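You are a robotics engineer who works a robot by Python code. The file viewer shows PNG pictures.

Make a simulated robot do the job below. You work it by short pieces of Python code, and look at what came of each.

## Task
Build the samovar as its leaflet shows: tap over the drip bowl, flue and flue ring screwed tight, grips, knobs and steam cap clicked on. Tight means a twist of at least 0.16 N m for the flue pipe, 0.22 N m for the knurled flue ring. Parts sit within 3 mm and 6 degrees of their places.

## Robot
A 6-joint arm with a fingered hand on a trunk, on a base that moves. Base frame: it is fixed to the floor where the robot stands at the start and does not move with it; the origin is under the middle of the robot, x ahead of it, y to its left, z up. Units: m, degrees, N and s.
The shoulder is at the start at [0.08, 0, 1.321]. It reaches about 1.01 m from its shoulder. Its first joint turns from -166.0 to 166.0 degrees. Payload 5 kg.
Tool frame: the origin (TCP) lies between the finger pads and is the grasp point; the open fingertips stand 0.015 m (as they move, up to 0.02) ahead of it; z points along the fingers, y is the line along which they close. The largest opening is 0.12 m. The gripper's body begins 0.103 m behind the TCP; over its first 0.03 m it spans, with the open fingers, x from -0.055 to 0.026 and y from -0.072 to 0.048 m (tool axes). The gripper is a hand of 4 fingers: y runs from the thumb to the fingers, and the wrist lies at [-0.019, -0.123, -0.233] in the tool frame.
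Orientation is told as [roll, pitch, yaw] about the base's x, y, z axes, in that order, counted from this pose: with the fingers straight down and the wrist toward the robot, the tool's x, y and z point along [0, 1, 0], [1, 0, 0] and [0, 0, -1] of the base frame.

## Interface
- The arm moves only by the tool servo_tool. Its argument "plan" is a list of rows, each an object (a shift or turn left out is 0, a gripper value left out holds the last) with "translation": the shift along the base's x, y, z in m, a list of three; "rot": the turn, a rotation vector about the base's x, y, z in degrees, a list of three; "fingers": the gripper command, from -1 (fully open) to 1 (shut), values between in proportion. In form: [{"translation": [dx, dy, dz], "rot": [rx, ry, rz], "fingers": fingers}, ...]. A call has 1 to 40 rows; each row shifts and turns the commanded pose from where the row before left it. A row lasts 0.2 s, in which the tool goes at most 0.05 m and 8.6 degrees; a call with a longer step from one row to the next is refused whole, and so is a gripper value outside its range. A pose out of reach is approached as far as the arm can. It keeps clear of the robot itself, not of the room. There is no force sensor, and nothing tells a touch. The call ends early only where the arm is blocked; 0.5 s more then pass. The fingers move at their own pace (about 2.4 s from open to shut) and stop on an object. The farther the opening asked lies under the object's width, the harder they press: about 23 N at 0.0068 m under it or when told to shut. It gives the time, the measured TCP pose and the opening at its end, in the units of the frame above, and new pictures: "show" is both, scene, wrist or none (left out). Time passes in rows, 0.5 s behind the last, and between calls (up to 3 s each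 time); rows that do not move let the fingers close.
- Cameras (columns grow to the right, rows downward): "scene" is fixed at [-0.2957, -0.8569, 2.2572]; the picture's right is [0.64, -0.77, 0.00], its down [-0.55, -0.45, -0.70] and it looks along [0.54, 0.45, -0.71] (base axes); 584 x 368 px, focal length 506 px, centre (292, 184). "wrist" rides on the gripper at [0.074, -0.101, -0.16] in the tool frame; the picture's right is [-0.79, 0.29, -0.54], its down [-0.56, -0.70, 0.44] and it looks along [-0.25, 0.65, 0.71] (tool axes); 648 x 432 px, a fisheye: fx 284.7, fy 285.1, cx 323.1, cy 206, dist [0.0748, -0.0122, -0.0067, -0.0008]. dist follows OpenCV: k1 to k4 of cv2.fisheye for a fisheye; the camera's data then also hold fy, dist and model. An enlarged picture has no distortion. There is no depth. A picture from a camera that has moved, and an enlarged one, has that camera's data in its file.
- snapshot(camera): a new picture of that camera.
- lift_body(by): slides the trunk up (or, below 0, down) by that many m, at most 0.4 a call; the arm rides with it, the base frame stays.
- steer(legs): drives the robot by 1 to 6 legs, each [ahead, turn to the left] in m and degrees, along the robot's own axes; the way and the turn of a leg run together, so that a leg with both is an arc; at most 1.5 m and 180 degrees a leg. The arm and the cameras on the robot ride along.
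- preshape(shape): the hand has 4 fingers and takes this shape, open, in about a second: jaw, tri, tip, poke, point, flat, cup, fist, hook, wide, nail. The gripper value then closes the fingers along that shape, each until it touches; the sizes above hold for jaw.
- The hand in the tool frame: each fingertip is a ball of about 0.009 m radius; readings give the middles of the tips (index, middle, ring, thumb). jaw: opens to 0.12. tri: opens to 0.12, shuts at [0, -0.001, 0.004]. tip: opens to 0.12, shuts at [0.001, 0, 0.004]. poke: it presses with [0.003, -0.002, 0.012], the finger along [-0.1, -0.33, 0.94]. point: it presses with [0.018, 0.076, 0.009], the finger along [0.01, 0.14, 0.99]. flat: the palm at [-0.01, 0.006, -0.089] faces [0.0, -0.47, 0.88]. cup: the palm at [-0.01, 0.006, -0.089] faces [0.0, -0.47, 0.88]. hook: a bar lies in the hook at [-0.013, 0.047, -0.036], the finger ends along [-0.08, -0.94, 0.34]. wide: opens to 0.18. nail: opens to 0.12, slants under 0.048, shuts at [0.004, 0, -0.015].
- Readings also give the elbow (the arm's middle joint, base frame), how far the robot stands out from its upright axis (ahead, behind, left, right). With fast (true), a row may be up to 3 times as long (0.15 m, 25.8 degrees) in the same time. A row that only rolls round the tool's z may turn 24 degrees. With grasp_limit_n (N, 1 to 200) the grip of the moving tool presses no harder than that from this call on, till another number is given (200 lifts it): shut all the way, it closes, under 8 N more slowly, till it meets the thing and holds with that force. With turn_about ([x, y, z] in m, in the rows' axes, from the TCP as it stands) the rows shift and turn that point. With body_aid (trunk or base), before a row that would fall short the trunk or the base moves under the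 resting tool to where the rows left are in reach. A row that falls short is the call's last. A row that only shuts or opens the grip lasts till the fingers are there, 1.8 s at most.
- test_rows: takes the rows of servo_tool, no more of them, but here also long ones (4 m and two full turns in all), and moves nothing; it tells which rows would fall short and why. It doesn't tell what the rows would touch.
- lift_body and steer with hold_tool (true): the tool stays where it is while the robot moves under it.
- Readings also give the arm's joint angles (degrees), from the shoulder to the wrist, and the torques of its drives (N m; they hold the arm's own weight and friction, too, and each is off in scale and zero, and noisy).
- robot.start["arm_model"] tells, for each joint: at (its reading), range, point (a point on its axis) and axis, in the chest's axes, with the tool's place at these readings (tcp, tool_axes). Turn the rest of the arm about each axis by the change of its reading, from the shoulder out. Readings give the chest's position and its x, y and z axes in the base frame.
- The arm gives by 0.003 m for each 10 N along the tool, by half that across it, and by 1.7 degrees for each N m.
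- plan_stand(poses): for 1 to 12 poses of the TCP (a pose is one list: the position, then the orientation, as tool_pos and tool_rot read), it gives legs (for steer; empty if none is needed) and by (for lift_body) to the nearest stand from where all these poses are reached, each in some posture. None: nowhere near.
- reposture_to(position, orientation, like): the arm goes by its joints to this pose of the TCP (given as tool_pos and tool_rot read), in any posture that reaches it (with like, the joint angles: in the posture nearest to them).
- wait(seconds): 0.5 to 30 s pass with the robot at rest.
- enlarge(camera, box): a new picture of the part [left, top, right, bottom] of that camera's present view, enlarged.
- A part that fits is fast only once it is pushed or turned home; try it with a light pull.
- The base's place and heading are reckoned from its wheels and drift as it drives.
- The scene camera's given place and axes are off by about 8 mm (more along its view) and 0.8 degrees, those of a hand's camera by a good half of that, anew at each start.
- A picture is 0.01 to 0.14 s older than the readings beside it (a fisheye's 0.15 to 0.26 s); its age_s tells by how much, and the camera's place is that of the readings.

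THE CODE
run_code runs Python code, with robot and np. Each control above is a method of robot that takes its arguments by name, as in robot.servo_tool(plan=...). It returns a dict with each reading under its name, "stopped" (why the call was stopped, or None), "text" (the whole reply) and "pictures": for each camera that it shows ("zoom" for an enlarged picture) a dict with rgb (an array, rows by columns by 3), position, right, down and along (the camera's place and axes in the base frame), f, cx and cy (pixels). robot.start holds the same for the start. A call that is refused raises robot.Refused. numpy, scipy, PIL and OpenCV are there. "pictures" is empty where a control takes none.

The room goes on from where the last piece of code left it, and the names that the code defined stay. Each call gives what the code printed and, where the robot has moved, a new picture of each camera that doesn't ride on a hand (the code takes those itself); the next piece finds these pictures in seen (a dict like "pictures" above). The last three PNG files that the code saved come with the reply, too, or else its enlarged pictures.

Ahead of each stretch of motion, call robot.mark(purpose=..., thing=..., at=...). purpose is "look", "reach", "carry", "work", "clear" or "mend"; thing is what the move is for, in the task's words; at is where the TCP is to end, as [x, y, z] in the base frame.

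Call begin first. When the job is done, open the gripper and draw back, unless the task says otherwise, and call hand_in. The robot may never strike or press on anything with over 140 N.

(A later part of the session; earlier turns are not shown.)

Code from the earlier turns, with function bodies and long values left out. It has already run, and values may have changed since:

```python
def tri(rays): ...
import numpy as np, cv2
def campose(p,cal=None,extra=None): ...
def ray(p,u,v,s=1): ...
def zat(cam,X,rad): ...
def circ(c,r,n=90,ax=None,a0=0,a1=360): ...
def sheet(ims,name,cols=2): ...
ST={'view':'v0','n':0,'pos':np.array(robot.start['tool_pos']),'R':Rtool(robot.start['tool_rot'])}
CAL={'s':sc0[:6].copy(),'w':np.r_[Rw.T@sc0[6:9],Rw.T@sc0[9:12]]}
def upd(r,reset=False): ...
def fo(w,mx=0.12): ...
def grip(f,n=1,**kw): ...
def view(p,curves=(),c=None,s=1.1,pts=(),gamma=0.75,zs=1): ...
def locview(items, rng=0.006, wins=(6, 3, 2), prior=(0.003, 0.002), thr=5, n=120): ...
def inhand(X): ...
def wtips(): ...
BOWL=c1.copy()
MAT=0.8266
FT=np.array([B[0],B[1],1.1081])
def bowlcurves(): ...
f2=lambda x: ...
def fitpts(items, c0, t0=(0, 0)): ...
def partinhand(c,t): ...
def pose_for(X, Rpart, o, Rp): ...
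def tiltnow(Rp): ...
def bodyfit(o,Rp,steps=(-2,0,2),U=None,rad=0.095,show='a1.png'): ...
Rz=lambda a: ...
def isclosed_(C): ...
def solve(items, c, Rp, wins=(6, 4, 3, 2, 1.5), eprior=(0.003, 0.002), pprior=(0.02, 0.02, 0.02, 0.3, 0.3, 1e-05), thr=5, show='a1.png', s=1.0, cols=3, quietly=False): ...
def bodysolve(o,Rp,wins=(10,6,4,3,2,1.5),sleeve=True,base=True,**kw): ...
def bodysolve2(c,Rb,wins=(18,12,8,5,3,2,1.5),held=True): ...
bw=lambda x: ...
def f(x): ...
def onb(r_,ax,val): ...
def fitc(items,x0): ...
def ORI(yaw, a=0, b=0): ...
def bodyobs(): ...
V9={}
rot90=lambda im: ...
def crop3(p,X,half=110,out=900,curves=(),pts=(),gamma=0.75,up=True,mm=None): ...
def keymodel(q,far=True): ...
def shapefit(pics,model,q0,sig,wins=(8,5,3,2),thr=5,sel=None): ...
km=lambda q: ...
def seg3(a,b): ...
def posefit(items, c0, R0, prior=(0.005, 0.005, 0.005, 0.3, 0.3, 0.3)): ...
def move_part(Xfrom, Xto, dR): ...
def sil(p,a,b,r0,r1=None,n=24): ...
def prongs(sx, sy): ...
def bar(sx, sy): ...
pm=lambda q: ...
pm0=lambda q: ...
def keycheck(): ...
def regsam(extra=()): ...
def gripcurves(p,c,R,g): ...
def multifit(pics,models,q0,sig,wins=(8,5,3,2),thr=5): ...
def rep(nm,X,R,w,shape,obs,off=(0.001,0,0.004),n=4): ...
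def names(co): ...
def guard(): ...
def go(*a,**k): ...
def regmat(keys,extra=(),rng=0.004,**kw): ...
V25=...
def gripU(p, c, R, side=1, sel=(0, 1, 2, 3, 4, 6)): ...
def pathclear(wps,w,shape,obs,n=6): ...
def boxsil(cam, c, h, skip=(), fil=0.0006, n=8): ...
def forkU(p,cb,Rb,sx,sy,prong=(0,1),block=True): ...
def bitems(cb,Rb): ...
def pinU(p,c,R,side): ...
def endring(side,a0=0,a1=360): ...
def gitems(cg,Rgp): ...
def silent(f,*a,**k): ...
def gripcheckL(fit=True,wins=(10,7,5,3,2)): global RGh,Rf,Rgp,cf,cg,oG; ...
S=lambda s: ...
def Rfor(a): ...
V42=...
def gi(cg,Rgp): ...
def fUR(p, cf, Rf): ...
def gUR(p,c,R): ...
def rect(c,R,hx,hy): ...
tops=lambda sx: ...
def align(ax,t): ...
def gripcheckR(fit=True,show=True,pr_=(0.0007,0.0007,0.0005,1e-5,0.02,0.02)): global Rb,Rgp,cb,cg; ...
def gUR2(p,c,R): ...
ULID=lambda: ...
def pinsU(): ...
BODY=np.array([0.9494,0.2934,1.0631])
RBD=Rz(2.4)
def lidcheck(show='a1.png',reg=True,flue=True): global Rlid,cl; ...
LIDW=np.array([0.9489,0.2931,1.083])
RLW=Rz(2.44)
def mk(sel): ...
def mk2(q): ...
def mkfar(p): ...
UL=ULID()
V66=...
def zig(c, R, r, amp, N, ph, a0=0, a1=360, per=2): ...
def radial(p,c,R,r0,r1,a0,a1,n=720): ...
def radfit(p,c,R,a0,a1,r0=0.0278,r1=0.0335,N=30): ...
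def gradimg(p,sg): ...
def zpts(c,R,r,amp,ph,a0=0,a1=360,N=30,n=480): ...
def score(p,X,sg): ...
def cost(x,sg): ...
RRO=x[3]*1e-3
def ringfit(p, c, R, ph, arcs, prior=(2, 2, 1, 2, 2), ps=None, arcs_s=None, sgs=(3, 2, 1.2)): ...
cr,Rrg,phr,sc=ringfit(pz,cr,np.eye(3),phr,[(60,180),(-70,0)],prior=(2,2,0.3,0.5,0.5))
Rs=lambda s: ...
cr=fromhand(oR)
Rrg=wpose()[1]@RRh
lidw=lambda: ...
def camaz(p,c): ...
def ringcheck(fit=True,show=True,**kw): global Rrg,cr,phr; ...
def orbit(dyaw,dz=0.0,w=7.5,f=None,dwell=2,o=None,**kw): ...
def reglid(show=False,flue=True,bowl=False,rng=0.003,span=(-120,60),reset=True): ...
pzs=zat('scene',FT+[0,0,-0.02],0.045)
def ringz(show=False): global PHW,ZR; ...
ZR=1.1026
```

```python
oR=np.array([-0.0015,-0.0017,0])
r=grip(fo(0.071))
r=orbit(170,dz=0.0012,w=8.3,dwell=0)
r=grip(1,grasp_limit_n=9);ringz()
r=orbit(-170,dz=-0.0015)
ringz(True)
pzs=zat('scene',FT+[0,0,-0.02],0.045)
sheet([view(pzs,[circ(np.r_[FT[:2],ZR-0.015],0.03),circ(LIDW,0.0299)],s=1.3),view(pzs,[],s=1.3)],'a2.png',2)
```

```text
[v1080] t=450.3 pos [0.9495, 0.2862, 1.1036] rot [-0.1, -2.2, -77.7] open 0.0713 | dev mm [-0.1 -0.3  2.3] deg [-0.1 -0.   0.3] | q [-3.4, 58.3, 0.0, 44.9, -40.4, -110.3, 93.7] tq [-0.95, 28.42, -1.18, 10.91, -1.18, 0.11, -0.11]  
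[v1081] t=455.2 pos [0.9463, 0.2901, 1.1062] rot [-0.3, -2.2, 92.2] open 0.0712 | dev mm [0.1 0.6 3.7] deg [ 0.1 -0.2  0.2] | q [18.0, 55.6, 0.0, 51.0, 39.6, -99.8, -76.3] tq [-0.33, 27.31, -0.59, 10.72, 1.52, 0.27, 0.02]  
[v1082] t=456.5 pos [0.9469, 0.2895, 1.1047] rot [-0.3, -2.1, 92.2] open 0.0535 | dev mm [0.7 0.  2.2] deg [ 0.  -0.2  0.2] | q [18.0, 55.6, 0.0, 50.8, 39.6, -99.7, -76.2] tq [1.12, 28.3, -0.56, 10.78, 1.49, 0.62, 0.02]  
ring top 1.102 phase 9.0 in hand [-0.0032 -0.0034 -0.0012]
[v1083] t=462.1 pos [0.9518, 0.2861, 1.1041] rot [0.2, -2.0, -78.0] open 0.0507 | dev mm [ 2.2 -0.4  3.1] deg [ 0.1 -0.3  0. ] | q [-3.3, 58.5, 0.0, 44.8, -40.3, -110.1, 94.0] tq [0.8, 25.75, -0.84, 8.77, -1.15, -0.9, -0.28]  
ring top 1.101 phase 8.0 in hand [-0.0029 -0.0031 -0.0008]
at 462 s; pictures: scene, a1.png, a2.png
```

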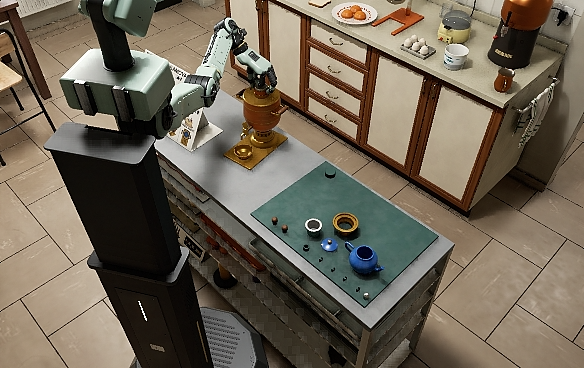

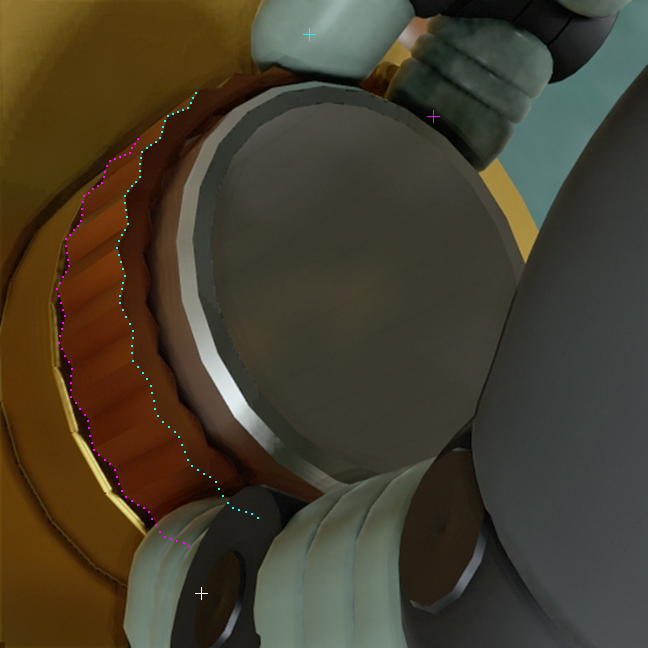

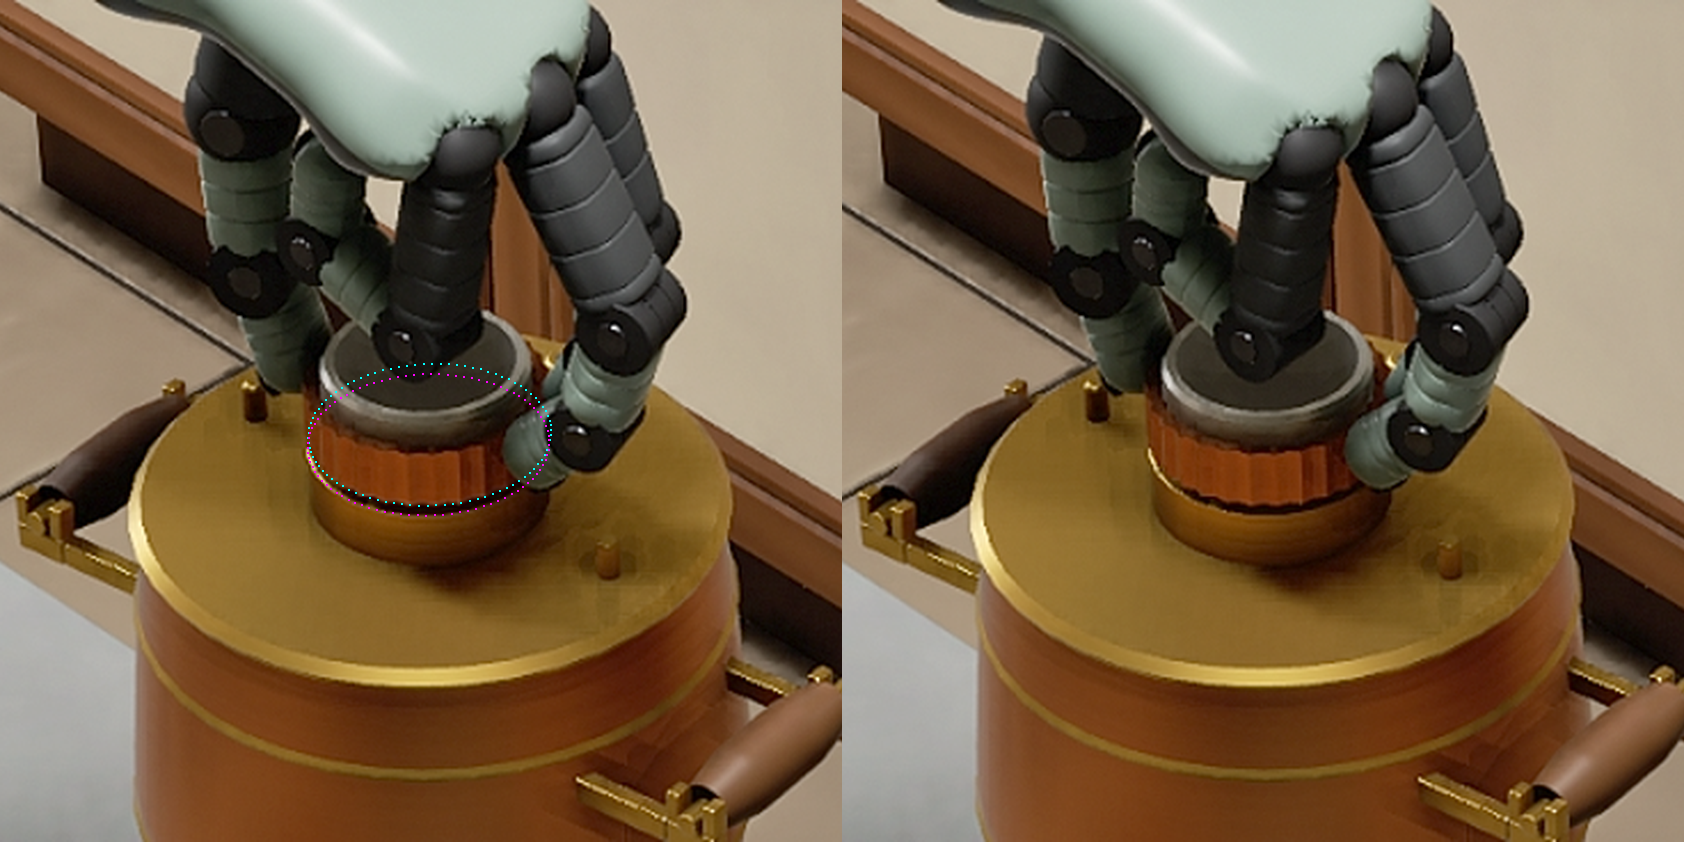

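```python
CC=np.array([0.9479,0.2880,0]);oR=np.array([-0.0007,-0.0011,0])
def orbit2(dyaw,dz=0.0,w=7.5,f=None,dwell=2,**kw):
    n=max(1,int(np.ceil(abs(dyaw)/20)));p0=ST['cp'].copy();Ra=ST['cR'].copy();W=[]
    for k in range(1,n+1):
        Rk=Rz(dyaw*k/n)@Ra;p=CC-Rk@oR;p[2]=p0[2]+dz*k/n;W.append((p,Rk,f))
    return go(*W,w=w,dwell=dwell,**kw)
for k in range(2):
    r=grip(fo(0.071))
    r=orbit2(170,dz=0.0006,w=8.3,dwell=0)
    r=grip(1,grasp_limit_n=9);ringz()
    r=orbit2(-170,dz=-0.0012)
    ph0=PHW;ringz(True)
    if abs((PHW-ph0+2+6)%12-6)>1.6 or ZR<1.0988: break
pzs=zat('scene',FT+[0,0,-0.03],0.1)
cl,Rlid=solve([(pzs,[UL[2],UL[3]]+pinsU()[:2],[])],LIDW,RLW,wins=(4,3,2),eprior=(1e-6,1e-6),pprior=(0.002,0.002,0.0003,0.003,0.003,0.03),show=None)
pzs=zat('scene',FT+[0,0,-0.02],0.045)
sheet([view(pzs,[circ(np.r_[FT[:2],ZR-0.015],0.03),circ(LIDW,0.0299)],s=1.3),view(pzs,[],s=1.3)],'a2.png',2)
```

```text
[v1084] t=463.6 pos [0.9513, 0.2858, 1.1026] rot [0.0, -2.0, -77.7] open 0.0714 | dev mm [ 1.7 -0.7  1.6] deg [ 0.1 -0.1  0.3] | q [-3.3, 58.4, 0.0, 44.9, -40.1, -110.2, 93.7] tq [-0.34, 28.78, -0.95, 10.52, -1.18, 0.18, 0.0]  
[v1085] t=468.5 pos [0.9497, 0.2895, 1.1052] rot [-0.3, -2.4, 92.3] open 0.0714 | dev mm [2.6 0.4 3.6] deg [ 0.3 -0.2  0.3] | q [18.1, 56.0, 0.0, 49.9, 39.8, -99.4, -76.7] tq [-0.11, 27.57, -1.11, 10.76, 1.55, 0.39, 0.09]  
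[v1086] t=469.8 pos [0.9493, 0.2892, 1.1048] rot [-0.3, -2.3, 92.6] open 0.0533 | dev mm [2.2 0.1 3.2] deg [ 0.2 -0.2  0.6] | q [18.1, 56.1, 0.0, 49.6, 39.9, -99.5, -77.1] tq [-0.97, 27.9, -0.97, 10.19, 1.67, 0.32, -0.01]  
ring top 1.101 phase 8.0 in hand [-0.0014 -0.0027 -0.0007]
[v1087] t=475.4 pos [0.9503, 0.2863, 1.1039] rot [0.0, -2.2, -77.6] open 0.0521 | dev mm [ 1.5 -0.8  3.5] deg [-0.1 -0.1  0.4] | q [-3.4, 58.2, 0.0, 45.1, -40.4, -110.2, 93.5] tq [0.79, 26.22, -0.91, 10.2, -1.58, -0.09, 0.04]  
ring top 1.1 phase 5.5 in hand [-0.0008 -0.0021 -0.0006]
[v1088] t=476.9 pos [0.95, 0.2857, 1.1028] rot [0.0, -2.3, -77.6] open 0.0713 | dev mm [ 1.2 -1.4  2.4] deg [-0.2 -0.2  0.4] | q [-3.4, 58.2, 0.0, 45.1, -40.5, -110.1, 93.5] tq [-0.58, 28.28, -1.63, 11.32, -1.3, 0.15, 0.11]  
[v1089] t=481.9 pos [0.9485, 0.2891, 1.1034] rot [-0.3, -2.2, 92.6] open 0.0713 | dev mm [1.4 0.  2.4] deg [ 0.2 -0.2  0.6] | q [18.1, 56.0, 0.0, 49.8, 39.7, -99.4, -77.1] tq [-0.47, 28.49, -1.39, 10.97, 1.46, 0.37, 0.08]  
[v1090] t=483.6 pos [0.9483, 0.2896, 1.1032] rot [-0.3, -2.2, 92.5] open 0.0523 | dev mm [1.2 0.5 2.2] deg [ 0.1 -0.2  0.5] | q [18.1, 55.9, 0.0, 49.9, 39.6, -99.4, -76.9] tq [0.03, 28.26, -1.19, 11.59, 1.32, 0.47, 0.11]  
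ring top 1.1002 phase 5.5 in hand [-0.0015 -0.0016 -0.0014]
[v1091] t=489.1 pos [0.9507, 0.2876, 1.1021] rot [-0.3, -2.4, -77.5] open 0.0527 | dev mm [1.9 0.5 2.3] deg [-0.4  0.1  0.5] | q [-3.5, 58.6, 0.0, 44.2, -40.5, -109.9, 93.7] tq [0.28, 26.7, -1.68, 10.4, -1.24, -0.36, -0.09]  
ring top 1.0992 phase 4.5 in hand [-0.0017 -0.0019 -0.001 ]
c [0.9491 0.2933 1.0831] tilt [ 0.17 -0.16] hd 3.41 +- [0.3 0.3 0.3] [0.07 0.07 0.2 ] | e [ 2.1  5.6 -3.6] [ 0.02 -0.02 -0.  ] [130, 145, 24, 24]
at 489 s; pictures: scene, a1.png, a2.png
```

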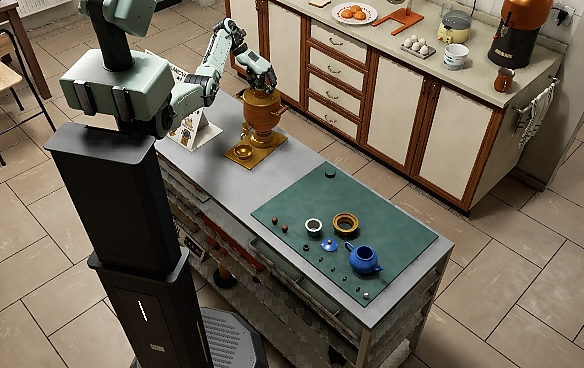

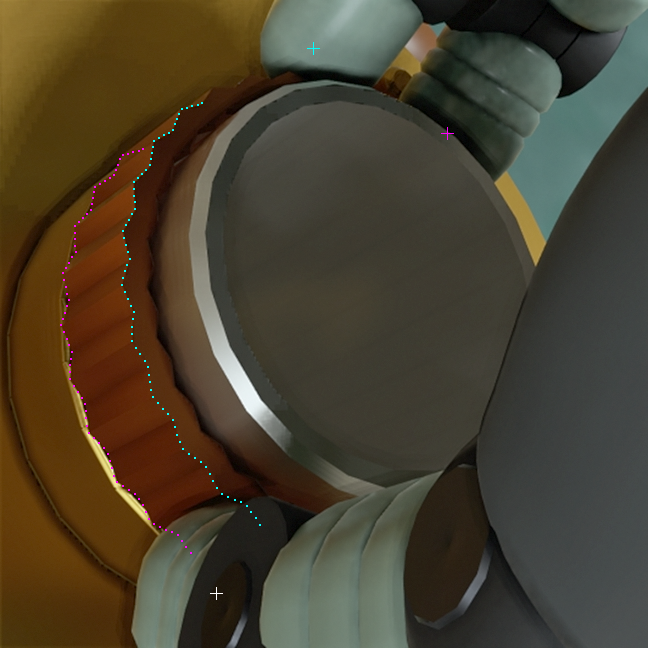

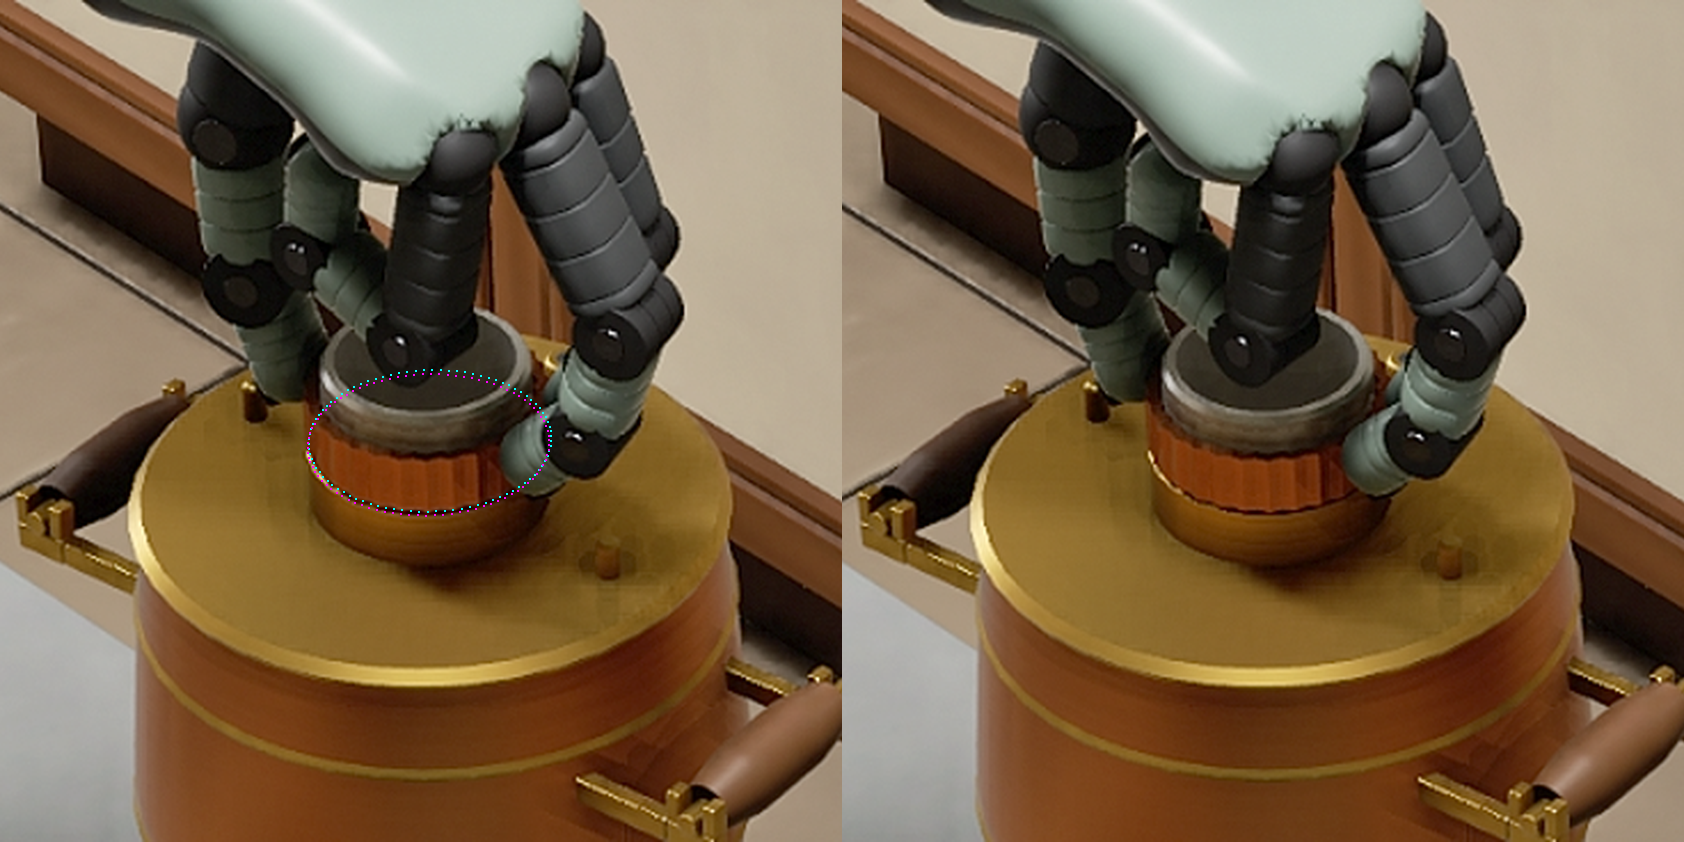

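```python
r=grip(fo(0.071))
r=orbit2(170,dz=0.0004,w=8.3,dwell=0)
r=grip(1,grasp_limit_n=9);ringz()
def tstep(d,dz=-0.0002):
    ph0=PHW;r=orbit2(d,dz=dz,dwell=1);silent(ringz)
    lag=(PHW-ph0-d+6)%12-6;tq=r['joint_torques'][-1] if 'joint_torques' in r else None
    print('   ring top',round(ZR,4),'lag',lag,'tq',tq);return lag,r
print([k for k in r.keys()])
for d in (-60,-40,-35,-35):
    lag,r=tstep(d)
    tq7=[v for k,v in r.items() if 'torq' in k][0][-1]
    if abs(lag)>2 or abs(tq7)>0.33: break
```

```text
[v1092] t=490.6 pos [0.95, 0.287, 1.1012] rot [-0.2, -2.5, -77.4] open 0.071 | dev mm [ 1.2 -0.1  1.4] deg [-0.5 -0.   0.6] | q [-3.5, 58.3, 0.0, 44.6, -40.6, -110.0, 93.5] tq [-0.83, 28.75, -0.98, 10.43, -1.21, 0.13, -0.04]  
[v1093] t=495.7 pos [0.9466, 0.2881, 1.1033] rot [-0.2, -2.2, 92.6] open 0.071 | dev mm [-0.5 -1.   3.1] deg [ 0.1 -0.1  0.6] | q [18.1, 55.8, 0.0, 50.1, 39.7, -99.6, -77.0] tq [-0.08, 27.23, -0.93, 10.02, 1.44, 0.42, -0.02]  
[v1094] t=497.4 pos [0.9467, 0.2883, 1.1033] rot [-0.2, -2.2, 92.6] open 0.0513 | dev mm [-0.4 -0.8  3.1] deg [ 0.1 -0.1  0.6] | q [18.1, 55.8, 0.0, 50.1, 39.7, -99.5, -77.0] tq [-0.66, 28.48, -0.96, 10.34, 1.29, 0.32, -0.06]  
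ring top 1.0992 phase 4.5 in hand [-0.0022 -0.001  -0.0007]
['stopped', 'text', 't', 'tool_pos', 'tool_rot', 'opening', 'shape', 'fingertips', 'joint angles', 'joint torques', 'elbow', "joints allow a turn about the tool's z of", 'trunk travel left (down, up)', 'robot x, y, heading', 'stands out', 'chest position', 'chest axes', 'pictures']
[v1095] t=499.7 pos [0.9492, 0.2896, 1.1026] rot [-0.3, -2.0, 32.6] open 0.0513 | dev mm [0.8 0.4 2.6] deg [-0.2 -0.1  0.6] | q [12.3, 37.4, 0.0, 86.7, 12.5, -86.8, -16.8] tq [0.29, 22.99, -1.12, 11.55, 0.43, 0.99, -0.02]  
   ring top 1.0988 lag -0.5 tq None
[v1096] t=501.7 pos [0.9503, 0.2891, 1.1024] rot [0.0, -2.4, -7.3] open 0.0517 | dev mm [1.2 0.5 2.6] deg [ 0.1 -0.4  0.7] | q [3.5, 36.6, 0.0, 88.1, -17.6, -88.9, 23.1] tq [1.09, 22.36, -1.19, 10.57, -1.33, 0.86, -0.15]  
   ring top 1.0986 lag 1.0 tq None
[v1097] t=503.4 pos [0.9497, 0.2889, 1.1015] rot [0.0, -2.2, -42.3] open 0.0513 | dev mm [0.5 1.1 1.9] deg [-0.  -0.2  0.7] | q [-2.1, 43.7, 0.0, 74.3, -36.7, -99.5, 56.7] tq [0.93, 24.47, -1.13, 9.86, -1.8, 0.64, 0.08]  
   ring top 1.0984 lag -1.0 tq None
[v1098] t=505.3 pos [0.95, 0.2883, 1.1035] rot [-0.1, -2.3, -77.6] open 0.0515 | dev mm [1.2 1.2 4.1] deg [-0.2 -0.1  0.4] | q [-3.5, 58.4, 0.0, 44.6, -40.4, -110.1, 93.9] tq [0.01, 25.75, -0.98, 10.04, -1.46, -0.67, -0.11]  
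   ring top 1.0982 lag 0.5 tq None
at 505 s; pictures: scene, 1395_zoom.png, 1396_zoom.png, 1397_zoom.png
```

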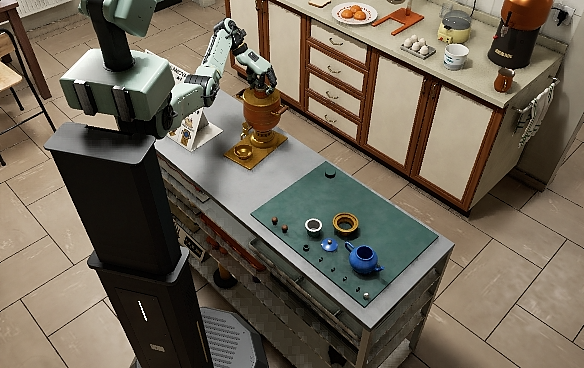

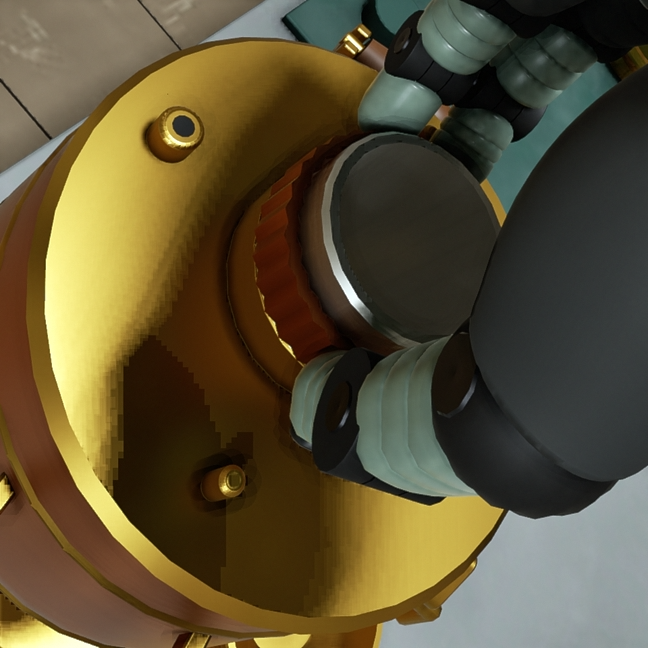

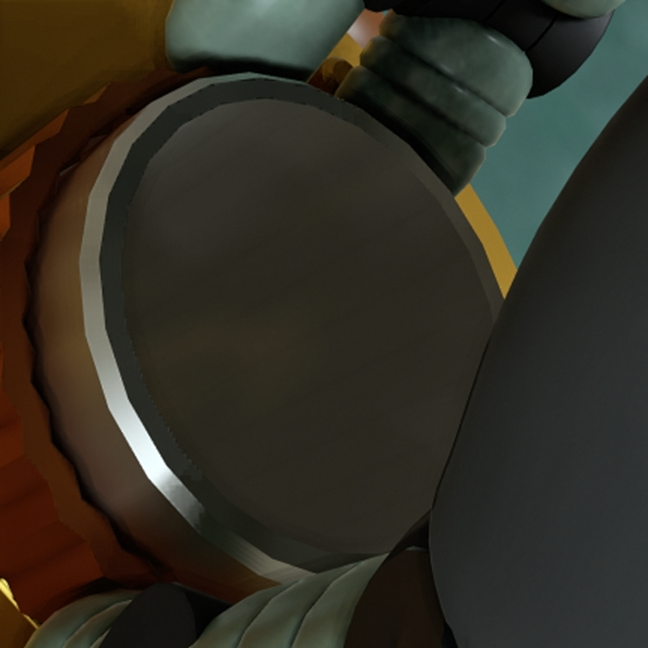

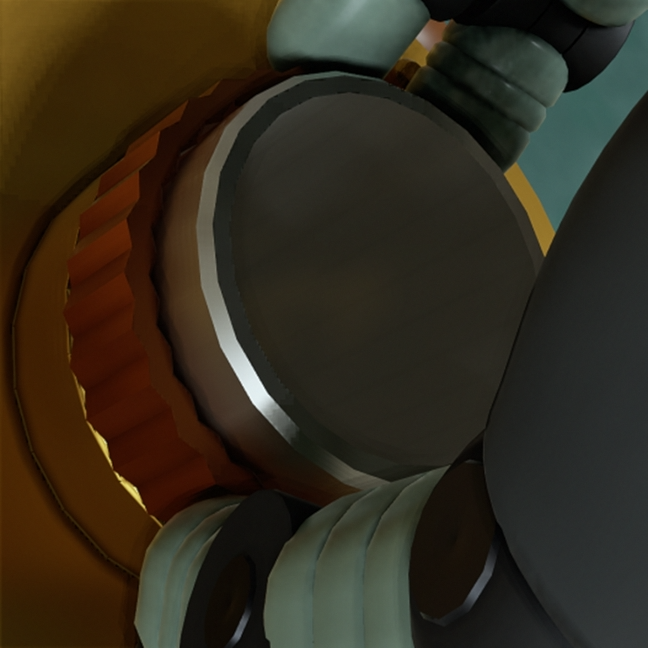

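```python
r=grip(fo(0.071))
r=orbit2(165,dz=0.0003,w=8.3,dwell=0)
r=grip(1,grasp_limit_n=11);ringz()
def tstep(d,dz=0.0):
    ph0=PHW;r=orbit2(d,dz=dz,dwell=1);silent(ringz)
    lag=(PHW-ph0-d+6)%12-6;tq=r['joint torques'][-1]
    print('   ring top',round(ZR,4),'lag',lag,'tq7',tq);return lag,tq
cum=0
for d in [-20]*8:
    lag,tq=tstep(d);cum+=lag
    if abs(lag)>1.6 or abs(cum)>2.1 or tq>0.25: break
ringz(True)
```

```text
[v1099] t=506.7 pos [0.949, 0.2866, 1.1021] rot [-0.1, -2.2, -77.5] open 0.0717 | dev mm [ 0.2 -0.5  2.7] deg [-0.1 -0.   0.5] | q [-3.5, 58.2, 0.0, 44.9, -40.4, -110.1, 93.6] tq [-0.69, 28.2, -2.1, 10.21, -1.16, 0.22, 0.09]  
[v1100] t=511.5 pos [0.9478, 0.2885, 1.1018] rot [-0.1, -2.5, 87.5] open 0.0717 | dev mm [ 0.6 -0.7  2.1] deg [ 0.4 -0.   0.5] | q [18.3, 53.6, 0.0, 54.3, 39.4, -98.3, -71.9] tq [-0.16, 27.98, -0.19, 10.66, 1.44, 0.63, -0.07]  
[v1101] t=512.8 pos [0.9474, 0.2895, 1.1017] rot [-0.1, -2.4, 87.5] open 0.0542 | dev mm [0.2 0.3 2. ] deg [ 0.3 -0.   0.5] | q [18.2, 53.6, 0.0, 54.4, 39.3, -98.2, -71.8] tq [1.24, 28.72, -0.84, 11.06, 1.17, 0.5, -0.06]  
ring top 1.0982 phase 2.5 in hand [-0.0015 -0.0016 -0.0004]
[v1102] t=514.2 pos [0.9477, 0.29, 1.1015] rot [0.1, -2.3, 67.7] open 0.0527 | dev mm [-0.   0.7  1.8] deg [0.3 0.1 0.7] | q [17.4, 45.8, 0.0, 70.1, 33.5, -93.2, -51.6] tq [-0.55, 26.37, -1.04, 11.3, 1.24, 1.37, -0.13]  
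   ring top 1.0982 lag 0.5 tq7 -0.13
[v1103] t=515.6 pos [0.9494, 0.2888, 1.1017] rot [0.2, -2.1, 47.5] open 0.0525 | dev mm [ 1.3 -0.5  2. ] deg [0.2 0.2 0.5] | q [15.1, 40.2, 0.0, 81.1, 23.0, -88.7, -31.7] tq [-0.21, 25.51, -0.9, 12.31, 0.88, 1.88, -0.01]  
   ring top 1.098 lag 0.0 tq7 -0.01
[v1104] t=517.1 pos [0.9498, 0.2883, 1.102] rot [-0.1, -2.2, 27.4] open 0.0518 | dev mm [ 1.3 -0.9  2.3] deg [ 0.1 -0.1  0.4] | q [11.4, 36.8, 0.0, 87.7, 8.9, -86.4, -11.7] tq [1.03, 23.69, -1.44, 11.03, 0.24, 1.32, -0.11]  
   ring top 1.0978 lag -1.0 tq7 -0.11
[v1105] t=518.4 pos [0.9502, 0.2884, 1.1012] rot [-0.3, -2.4, 7.7] open 0.0515 | dev mm [ 1.3 -0.5  1.5] deg [-0.1 -0.4  0.7] | q [6.8, 35.7, 0.0, 89.7, -6.6, -86.5, 8.1] tq [1.39, 25.02, 0.06, 12.11, -0.82, 1.65, -0.06]  
   ring top 1.098 lag 1.5 tq7 -0.06
[v1106] t=519.8 pos [0.9502, 0.2892, 1.1011] rot [-0.2, -2.2, -12.0] open 0.0516 | dev mm [1.1 0.7 1.4] deg [-0.1 -0.1  1. ] | q [2.5, 37.3, 0.0, 86.7, -21.0, -90.1, 27.8] tq [2.58, 24.28, -0.37, 11.24, -1.44, 1.47, -0.07]  
   ring top 1.0978 lag 2.5 tq7 -0.07
ring top 1.0978 phase 2.0 in hand [-0.0022 -0.0017  0.0001]
at 520 s; pictures: scene, a1.png
```

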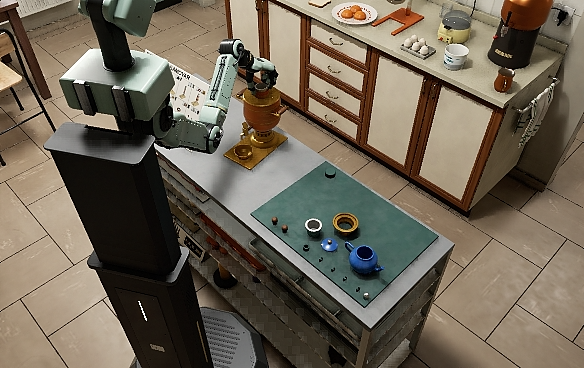

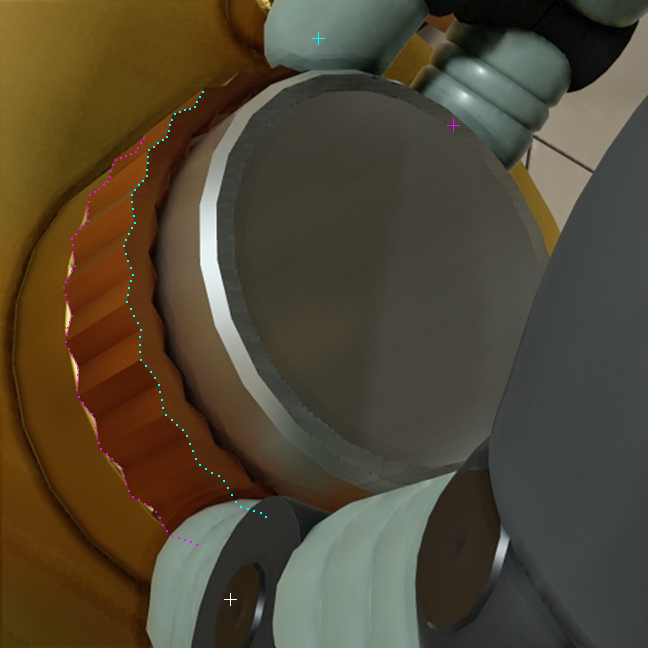

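```python
def lidhead():
    pL=zat('wrist',LIDW+[0,0,-0.015],0.09);a=camaz(pL,LIDW);out=[]
    for k,(u,an) in enumerate(zip(pinsU(),(90,-90,0))):
        d=(an+2.4-a+180)%360-180
        if -115<d<50:
            p=zat('wrist',LIDW+RLW@u.mean(0),0.014);hs=np.arange(-6,10,0.1);s=[score(p,LIDW+u@Rz(h).T,2) for h in hs];out.append((k,round(float(hs[np.argmax(s)]),1)))
    psb=zat('scene',BODY+[0,0,-0.03],0.13)
    cb,Rb=silent(solve,[(psb,[u+[0.00057,0,-0.0011] for u in forkU(psb,BODY,RBD,-1,-1)+forkU(psb,BODY,RBD,-1,1)],[])],BODY,RBD,wins=(6,4,3,2),eprior=(1e-6,1e-6),pprior=(0.001,0.001,0.0003,0.002,0.002,0.05),show=None)
    print('lid heading',out,'body heading',np.degrees(np.arctan2(Rb[1,0],Rb[0,0])).round(2),((cb-BODY)*1e3).round(1))
lidhead()
lag,tq=tstep(-15);lidhead();ringz(True)
```

```text
lid heading [(0, 1.5)] body heading 2.11 [-0.4 -0.3 -0.1]
[v1107] t=521.1 pos [0.951, 0.2888, 1.1002] rot [-0.3, -2.3, -26.8] open 0.0512 | dev mm [1.8 0.7 0.5] deg [-0.3 -0.1  1.2] | q [-0.3, 39.9, 0.0, 81.8, -30.2, -94.3, 41.9] tq [1.62, 25.21, -1.38, 11.89, -1.49, 1.1, 0.24]  
   ring top 1.0976 lag 3.5 tq7 0.24
lid heading [(0, 1.7), (2, 1.7)] body heading 2.05 [-0.3 -0.3 -0.1]
ring top 1.0976 phase 2.5 in hand [-0.0019 -0.0015  0.0002]
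at 521 s; pictures: scene, a1.png
```

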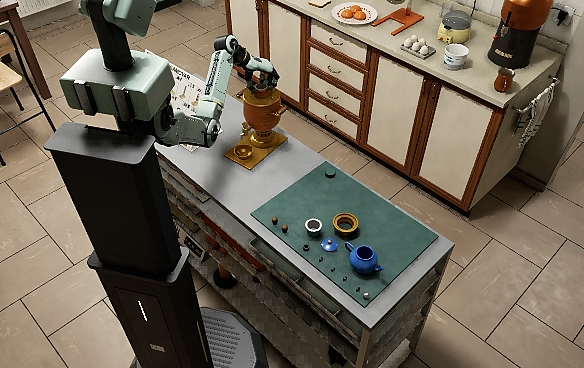

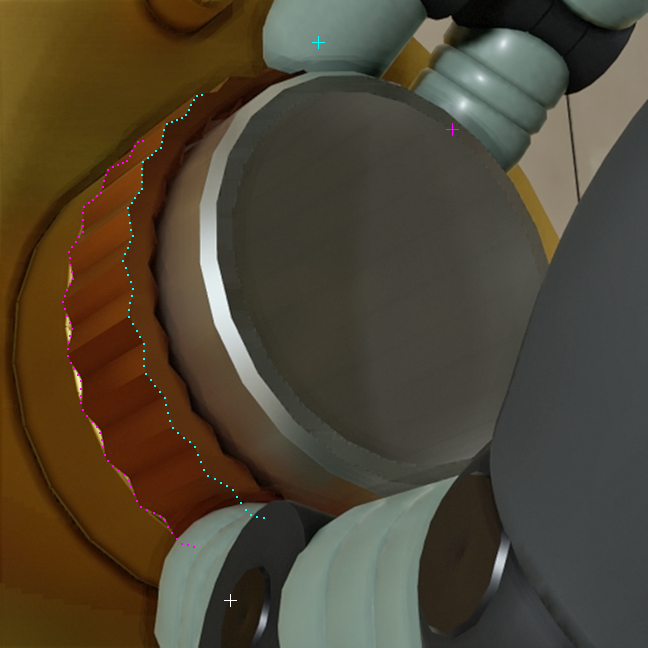

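```python
r=grip(1,grasp_limit_n=16);ringz()
lag,tq=tstep(-18);lidhead();ringz(True)
```

```text
[v1108] t=521.6 pos [0.9507, 0.2886, 1.1002] rot [-0.4, -2.3, -26.7] open 0.0504 | dev mm [1.5 0.5 0.5] deg [-0.4 -0.1  1.3] | q [-0.3, 39.8, 0.0, 81.8, -30.1, -94.3, 41.8] tq [1.72, 24.69, -1.19, 10.5, -1.28, 1.13, 0.25]  
ring top 1.0976 phase 2.0 in hand [-0.0017 -0.0014  0.0002]
[v1109] t=522.9 pos [0.951, 0.2885, 1.1001] rot [-0.2, -2.1, -44.6] open 0.0506 | dev mm [1.8 0.8 0.4] deg [-0.1  0.   1.4] | q [-2.4, 44.6, 0.0, 72.6, -37.5, -100.4, 59.0] tq [0.98, 26.58, -1.03, 11.38, -2.19, 0.54, 0.43]  
   ring top 1.0976 lag 2.5 tq7 0.43
lid heading [(0, 1.9), (2, 0.8)] body heading 1.96 [-0.4 -0.3 -0.1]
ring top 1.0976 phase 10.5 in hand [-0.0019 -0.0012  0.0003]
at 523 s; pictures: scene, a1.png
```

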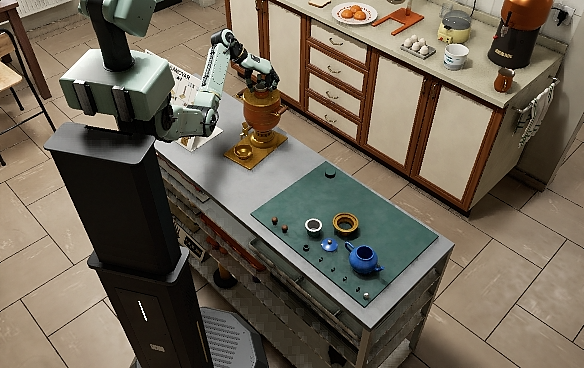

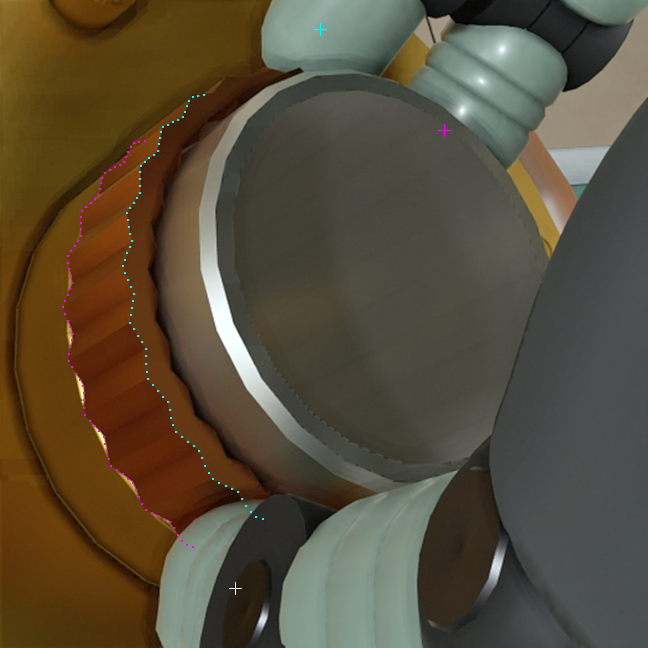

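```python
lag,tq=tstep(-10);lidhead();ringz(True)
r=upd(robot.wait(seconds=0.5))
```

```text
[v1110] t=524.1 pos [0.9514, 0.2884, 1.1017] rot [-0.2, -1.9, -54.3] open 0.0489 | dev mm [2.3 0.9 2. ] deg [0.1 0.2 1.7] | q [-3.1, 47.8, 0.0, 66.3, -39.9, -103.9, 68.4] tq [1.6, 26.57, -0.29, 11.14, -2.01, 0.22, 0.48]  
   ring top 1.0974 lag 1.5 tq7 0.48
lid heading [(0, 0.1), (2, 1.2)] body heading 1.94 [-0.4 -0.4 -0.1]
ring top 1.0974 phase 2.0 in hand [-0.0011 -0.0013  0.0001]
[v1111] t=524.6 pos [0.9512, 0.2884, 1.1017] rot [-0.3, -2.0, -54.1] open 0.0489 | dev mm [2.1 0.9 2. ] deg [-0.1  0.2  1.9] | q [-3.1, 47.7, 0.0, 66.4, -40.0, -103.9, 68.3] tq [0.82, 26.5, -1.63, 11.46, -1.76, 0.21, 0.52]
at 525 s; pictures: scene, a1.png
```

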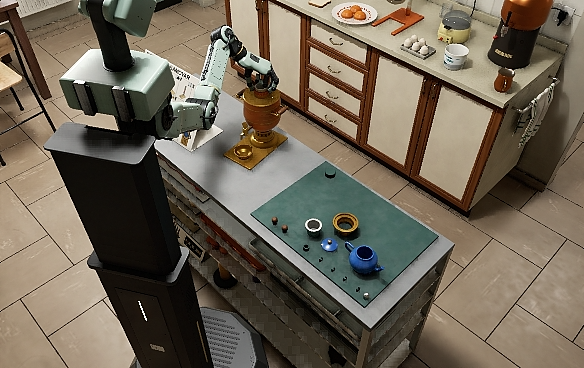

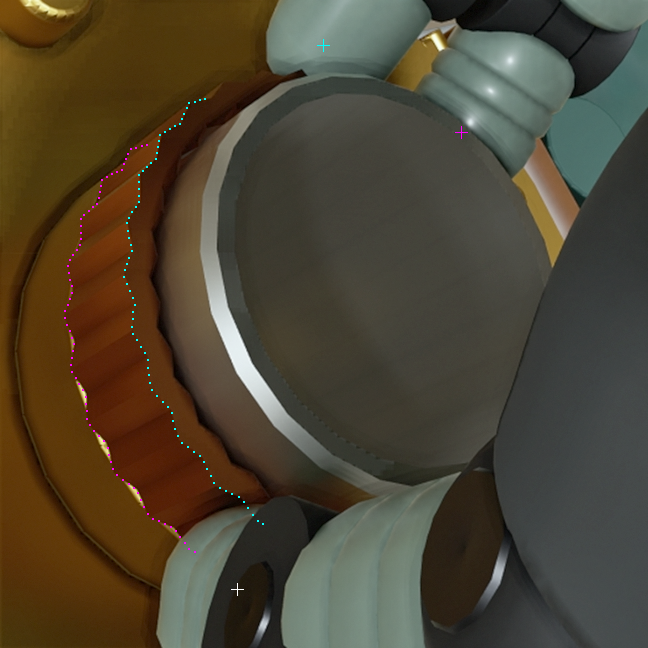

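```python
robot.mark(purpose='clear',thing='knurled flue ring',at=[float(FT[0]),float(FT[1]),1.14])
r=grip(fo(0.072));ringz();lidhead()
K1=np.array([0.6146,-0.0508,0.857]);K2=np.array([0.6081,-0.1037,0.8573])
sheet([view(p,[],s=1.0) for p in (V66['knob1'],V9['knob1'],V9['knob2'],V25['cap'],V42['cap'],zat('scene',[0.56,-0.485,0.84],0.03))],'a1.png',3)
```

```text
[v1112] t=526.2 pos [0.9513, 0.2879, 1.1018] rot [-0.3, -2.0, -55.3] open 0.0724 | dev mm [2.2 0.4 2.1] deg [-0.1  0.2  0.7] | q [-3.1, 48.2, 0.0, 65.6, -40.1, -104.2, 69.4] tq [-0.39, 26.45, -1.4, 10.94, -1.14, 0.7, -0.01]  
ring top 1.0976 phase 2.0 in hand [-0.0007 -0.0018  0.0005]
lid heading [(0, 2.8), (2, 1.7)] body heading 2.02 [-0.3 -0.2 -0. ]
at 526 s; pictures: scene, a1.png
```

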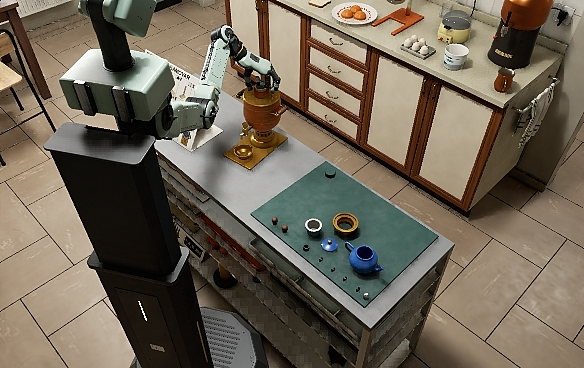

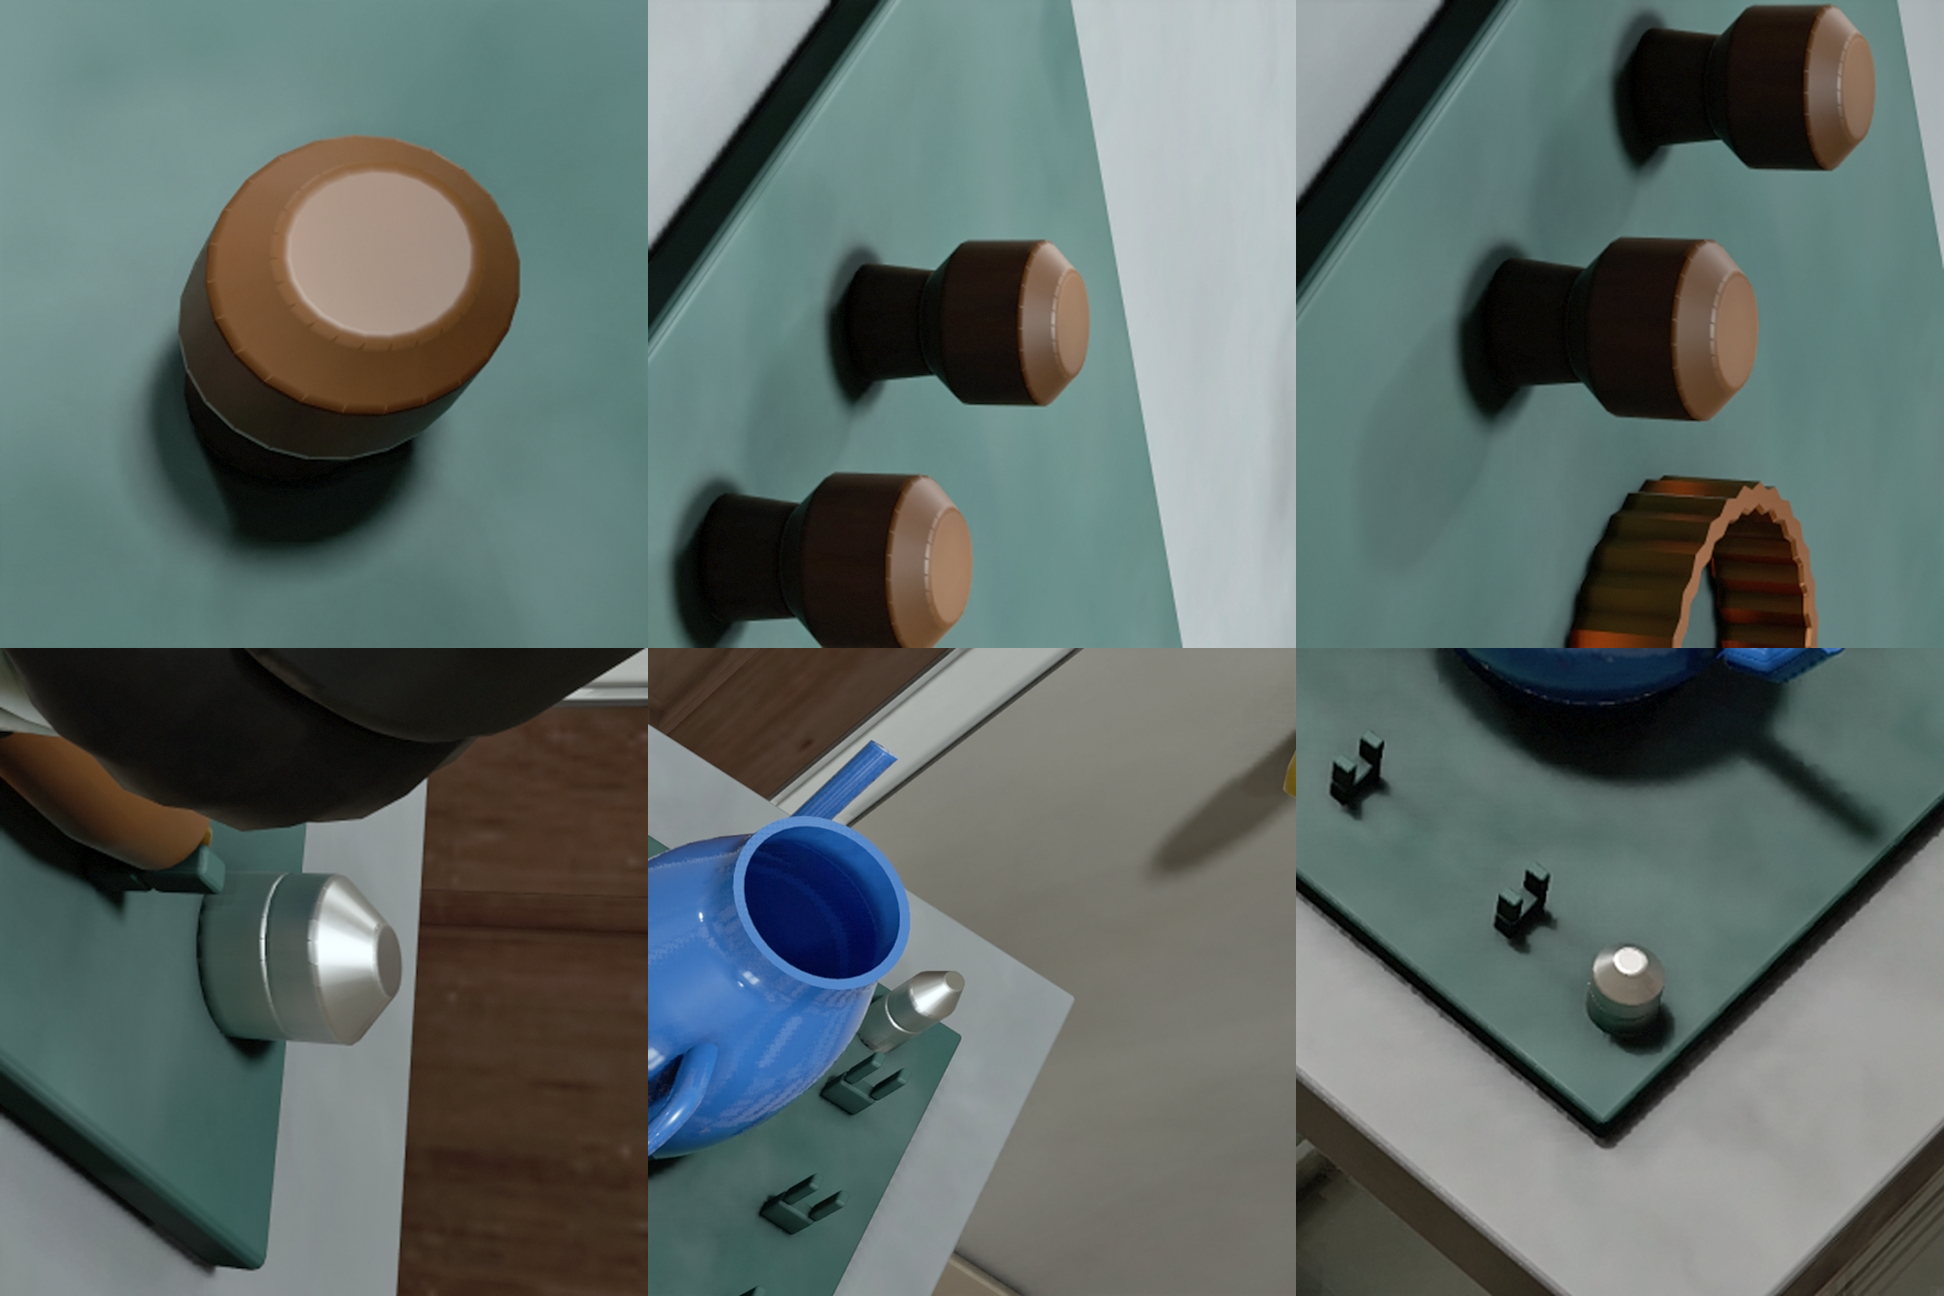

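```python
def prof(p,c,R,P,sils=(),arcs=()):
    # P: list of (dz,r); sils: index pairs; arcs: (index,a0,a1) about the camera's side
    cam=R.T@(campose(p)[1]-c);a=np.degrees(np.arctan2(cam[1],cam[0]));L=[]
    for i,j in sils:
        f=lambda t:(P[i][0]+t*(P[j][0]-P[i][0]),P[i][1]+t*(P[j][1]-P[i][1]))
        (z0,r0),(z1,r1)=f(0.12),f(0.88)
        L+=[(u-c)@R for u in sil(p,c+R[:,2]*z0,c+R[:,2]*z1,r0,r1,n=12)]
    for i,a0,a1 in arcs: L.append(circ([0,0,P[i][0]],P[i][1],max(8,int((a1-a0)/6)),a0=a+a0,a1=a+a1))
    return L
def KP(q): return [(0,q[0]),(q[1],q[2]),(q[3],q[2]),(q[4],q[5]),(q[6],q[7])]
def kmod(p,sils,arcs,K=0):
    return lambda q:[np.r_[q[2*K:2*K+2],q[4]]+u for u in prof(p,np.r_[q[2*K:2*K+2],q[4]],np.eye(3),KP(q[5:]),sils,arcs)]
top=([(1,2)],[(0,0,359),(1,-60,60),(1,120,240),(2,-70,70)]);side=([(1,2),(3,4)],[(0,110,250),(1,-70,70),(2,-60,60),(4,-60,60)])
pics=[V66['knob1'],V66['knob2'],V9['knob1'],V9['knob2']]
mods=[kmod(pics[0],*top,0),kmod(pics[1],*top,1),kmod(pics[2],*side,0),kmod(pics[3],*side,1)]
qK=multifit(pics,mods,[*K1[:2],*K2[:2],0.857,0.0065,-0.004,0.011,-0.014,-0.0185,0.0072,-0.0304,0.008],[0.001]*13,wins=(10,6,4,3,2))
sheet([view(p,m(qK),s=0.75) for p,m in zip(pics,mods)],'a1.png',4)
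pcs=[V25['cap'],V42['cap'],zat('scene',[0.56,-0.485,0.84],0.03)]
X,e=tri([ray(pcs[0],389,961-648),ray(pcs[1],957-648,981-648)]);print(X,e)
def CP(q): return [(0,q[0]),(q[1],q[2]),(q[3],q[2]),(q[4],q[2])]
def cmod(p,sils,arcs): return lambda q:[q[:3]+u for u in prof(p,q[:3],np.eye(3),CP(q[3:]),sils,arcs)]
mods=[cmod(pcs[0],[(1,2),(2,3)],[(0,0,359),(1,-70,70),(2,-70,70),(3,-60,60)]),cmod(pcs[1],[(1,2)],[(0,0,359),(1,-70,70),(2,-70,70)]),cmod(pcs[2],[(1,3)],[(0,0,359),(1,-70,70),(1,120,240)])]
qC=multifit(pcs,mods,[*X,0.0045,-0.0075,0.0105,-0.0135,MAT-X[2]],[0.001]*8,wins=(10,6,4,3,2))
sheet([view(p,m(qC),s=1.0) for p,m in zip(pcs,mods)],'a2.png',3)
```

```text
[ 0.6147 -0.0507  0.6084 -0.1033  0.8571  0.0063 -0.0041  0.0109 -0.015  -0.0185  0.0068 -0.0303  0.008 ] +- [0.01 0.01 0.01 0.01 0.03 0.01 0.03 0.01 0.04 0.99 0.11 0.05 0.05] [143, 136, 127, 121]
[ 0.5607 -0.4861  0.8496] [0.00038565845325892447, 0.00038565845325880797]
[ 0.561  -0.4869  0.849   0.0039 -0.0056  0.0094 -0.0126 -0.0222] +- [0.02 0.06 0.03 0.03 0.05 0.02 0.04 0.05] [158, 113, 123]
at 526 s; pictures: a1.png, a2.png
```

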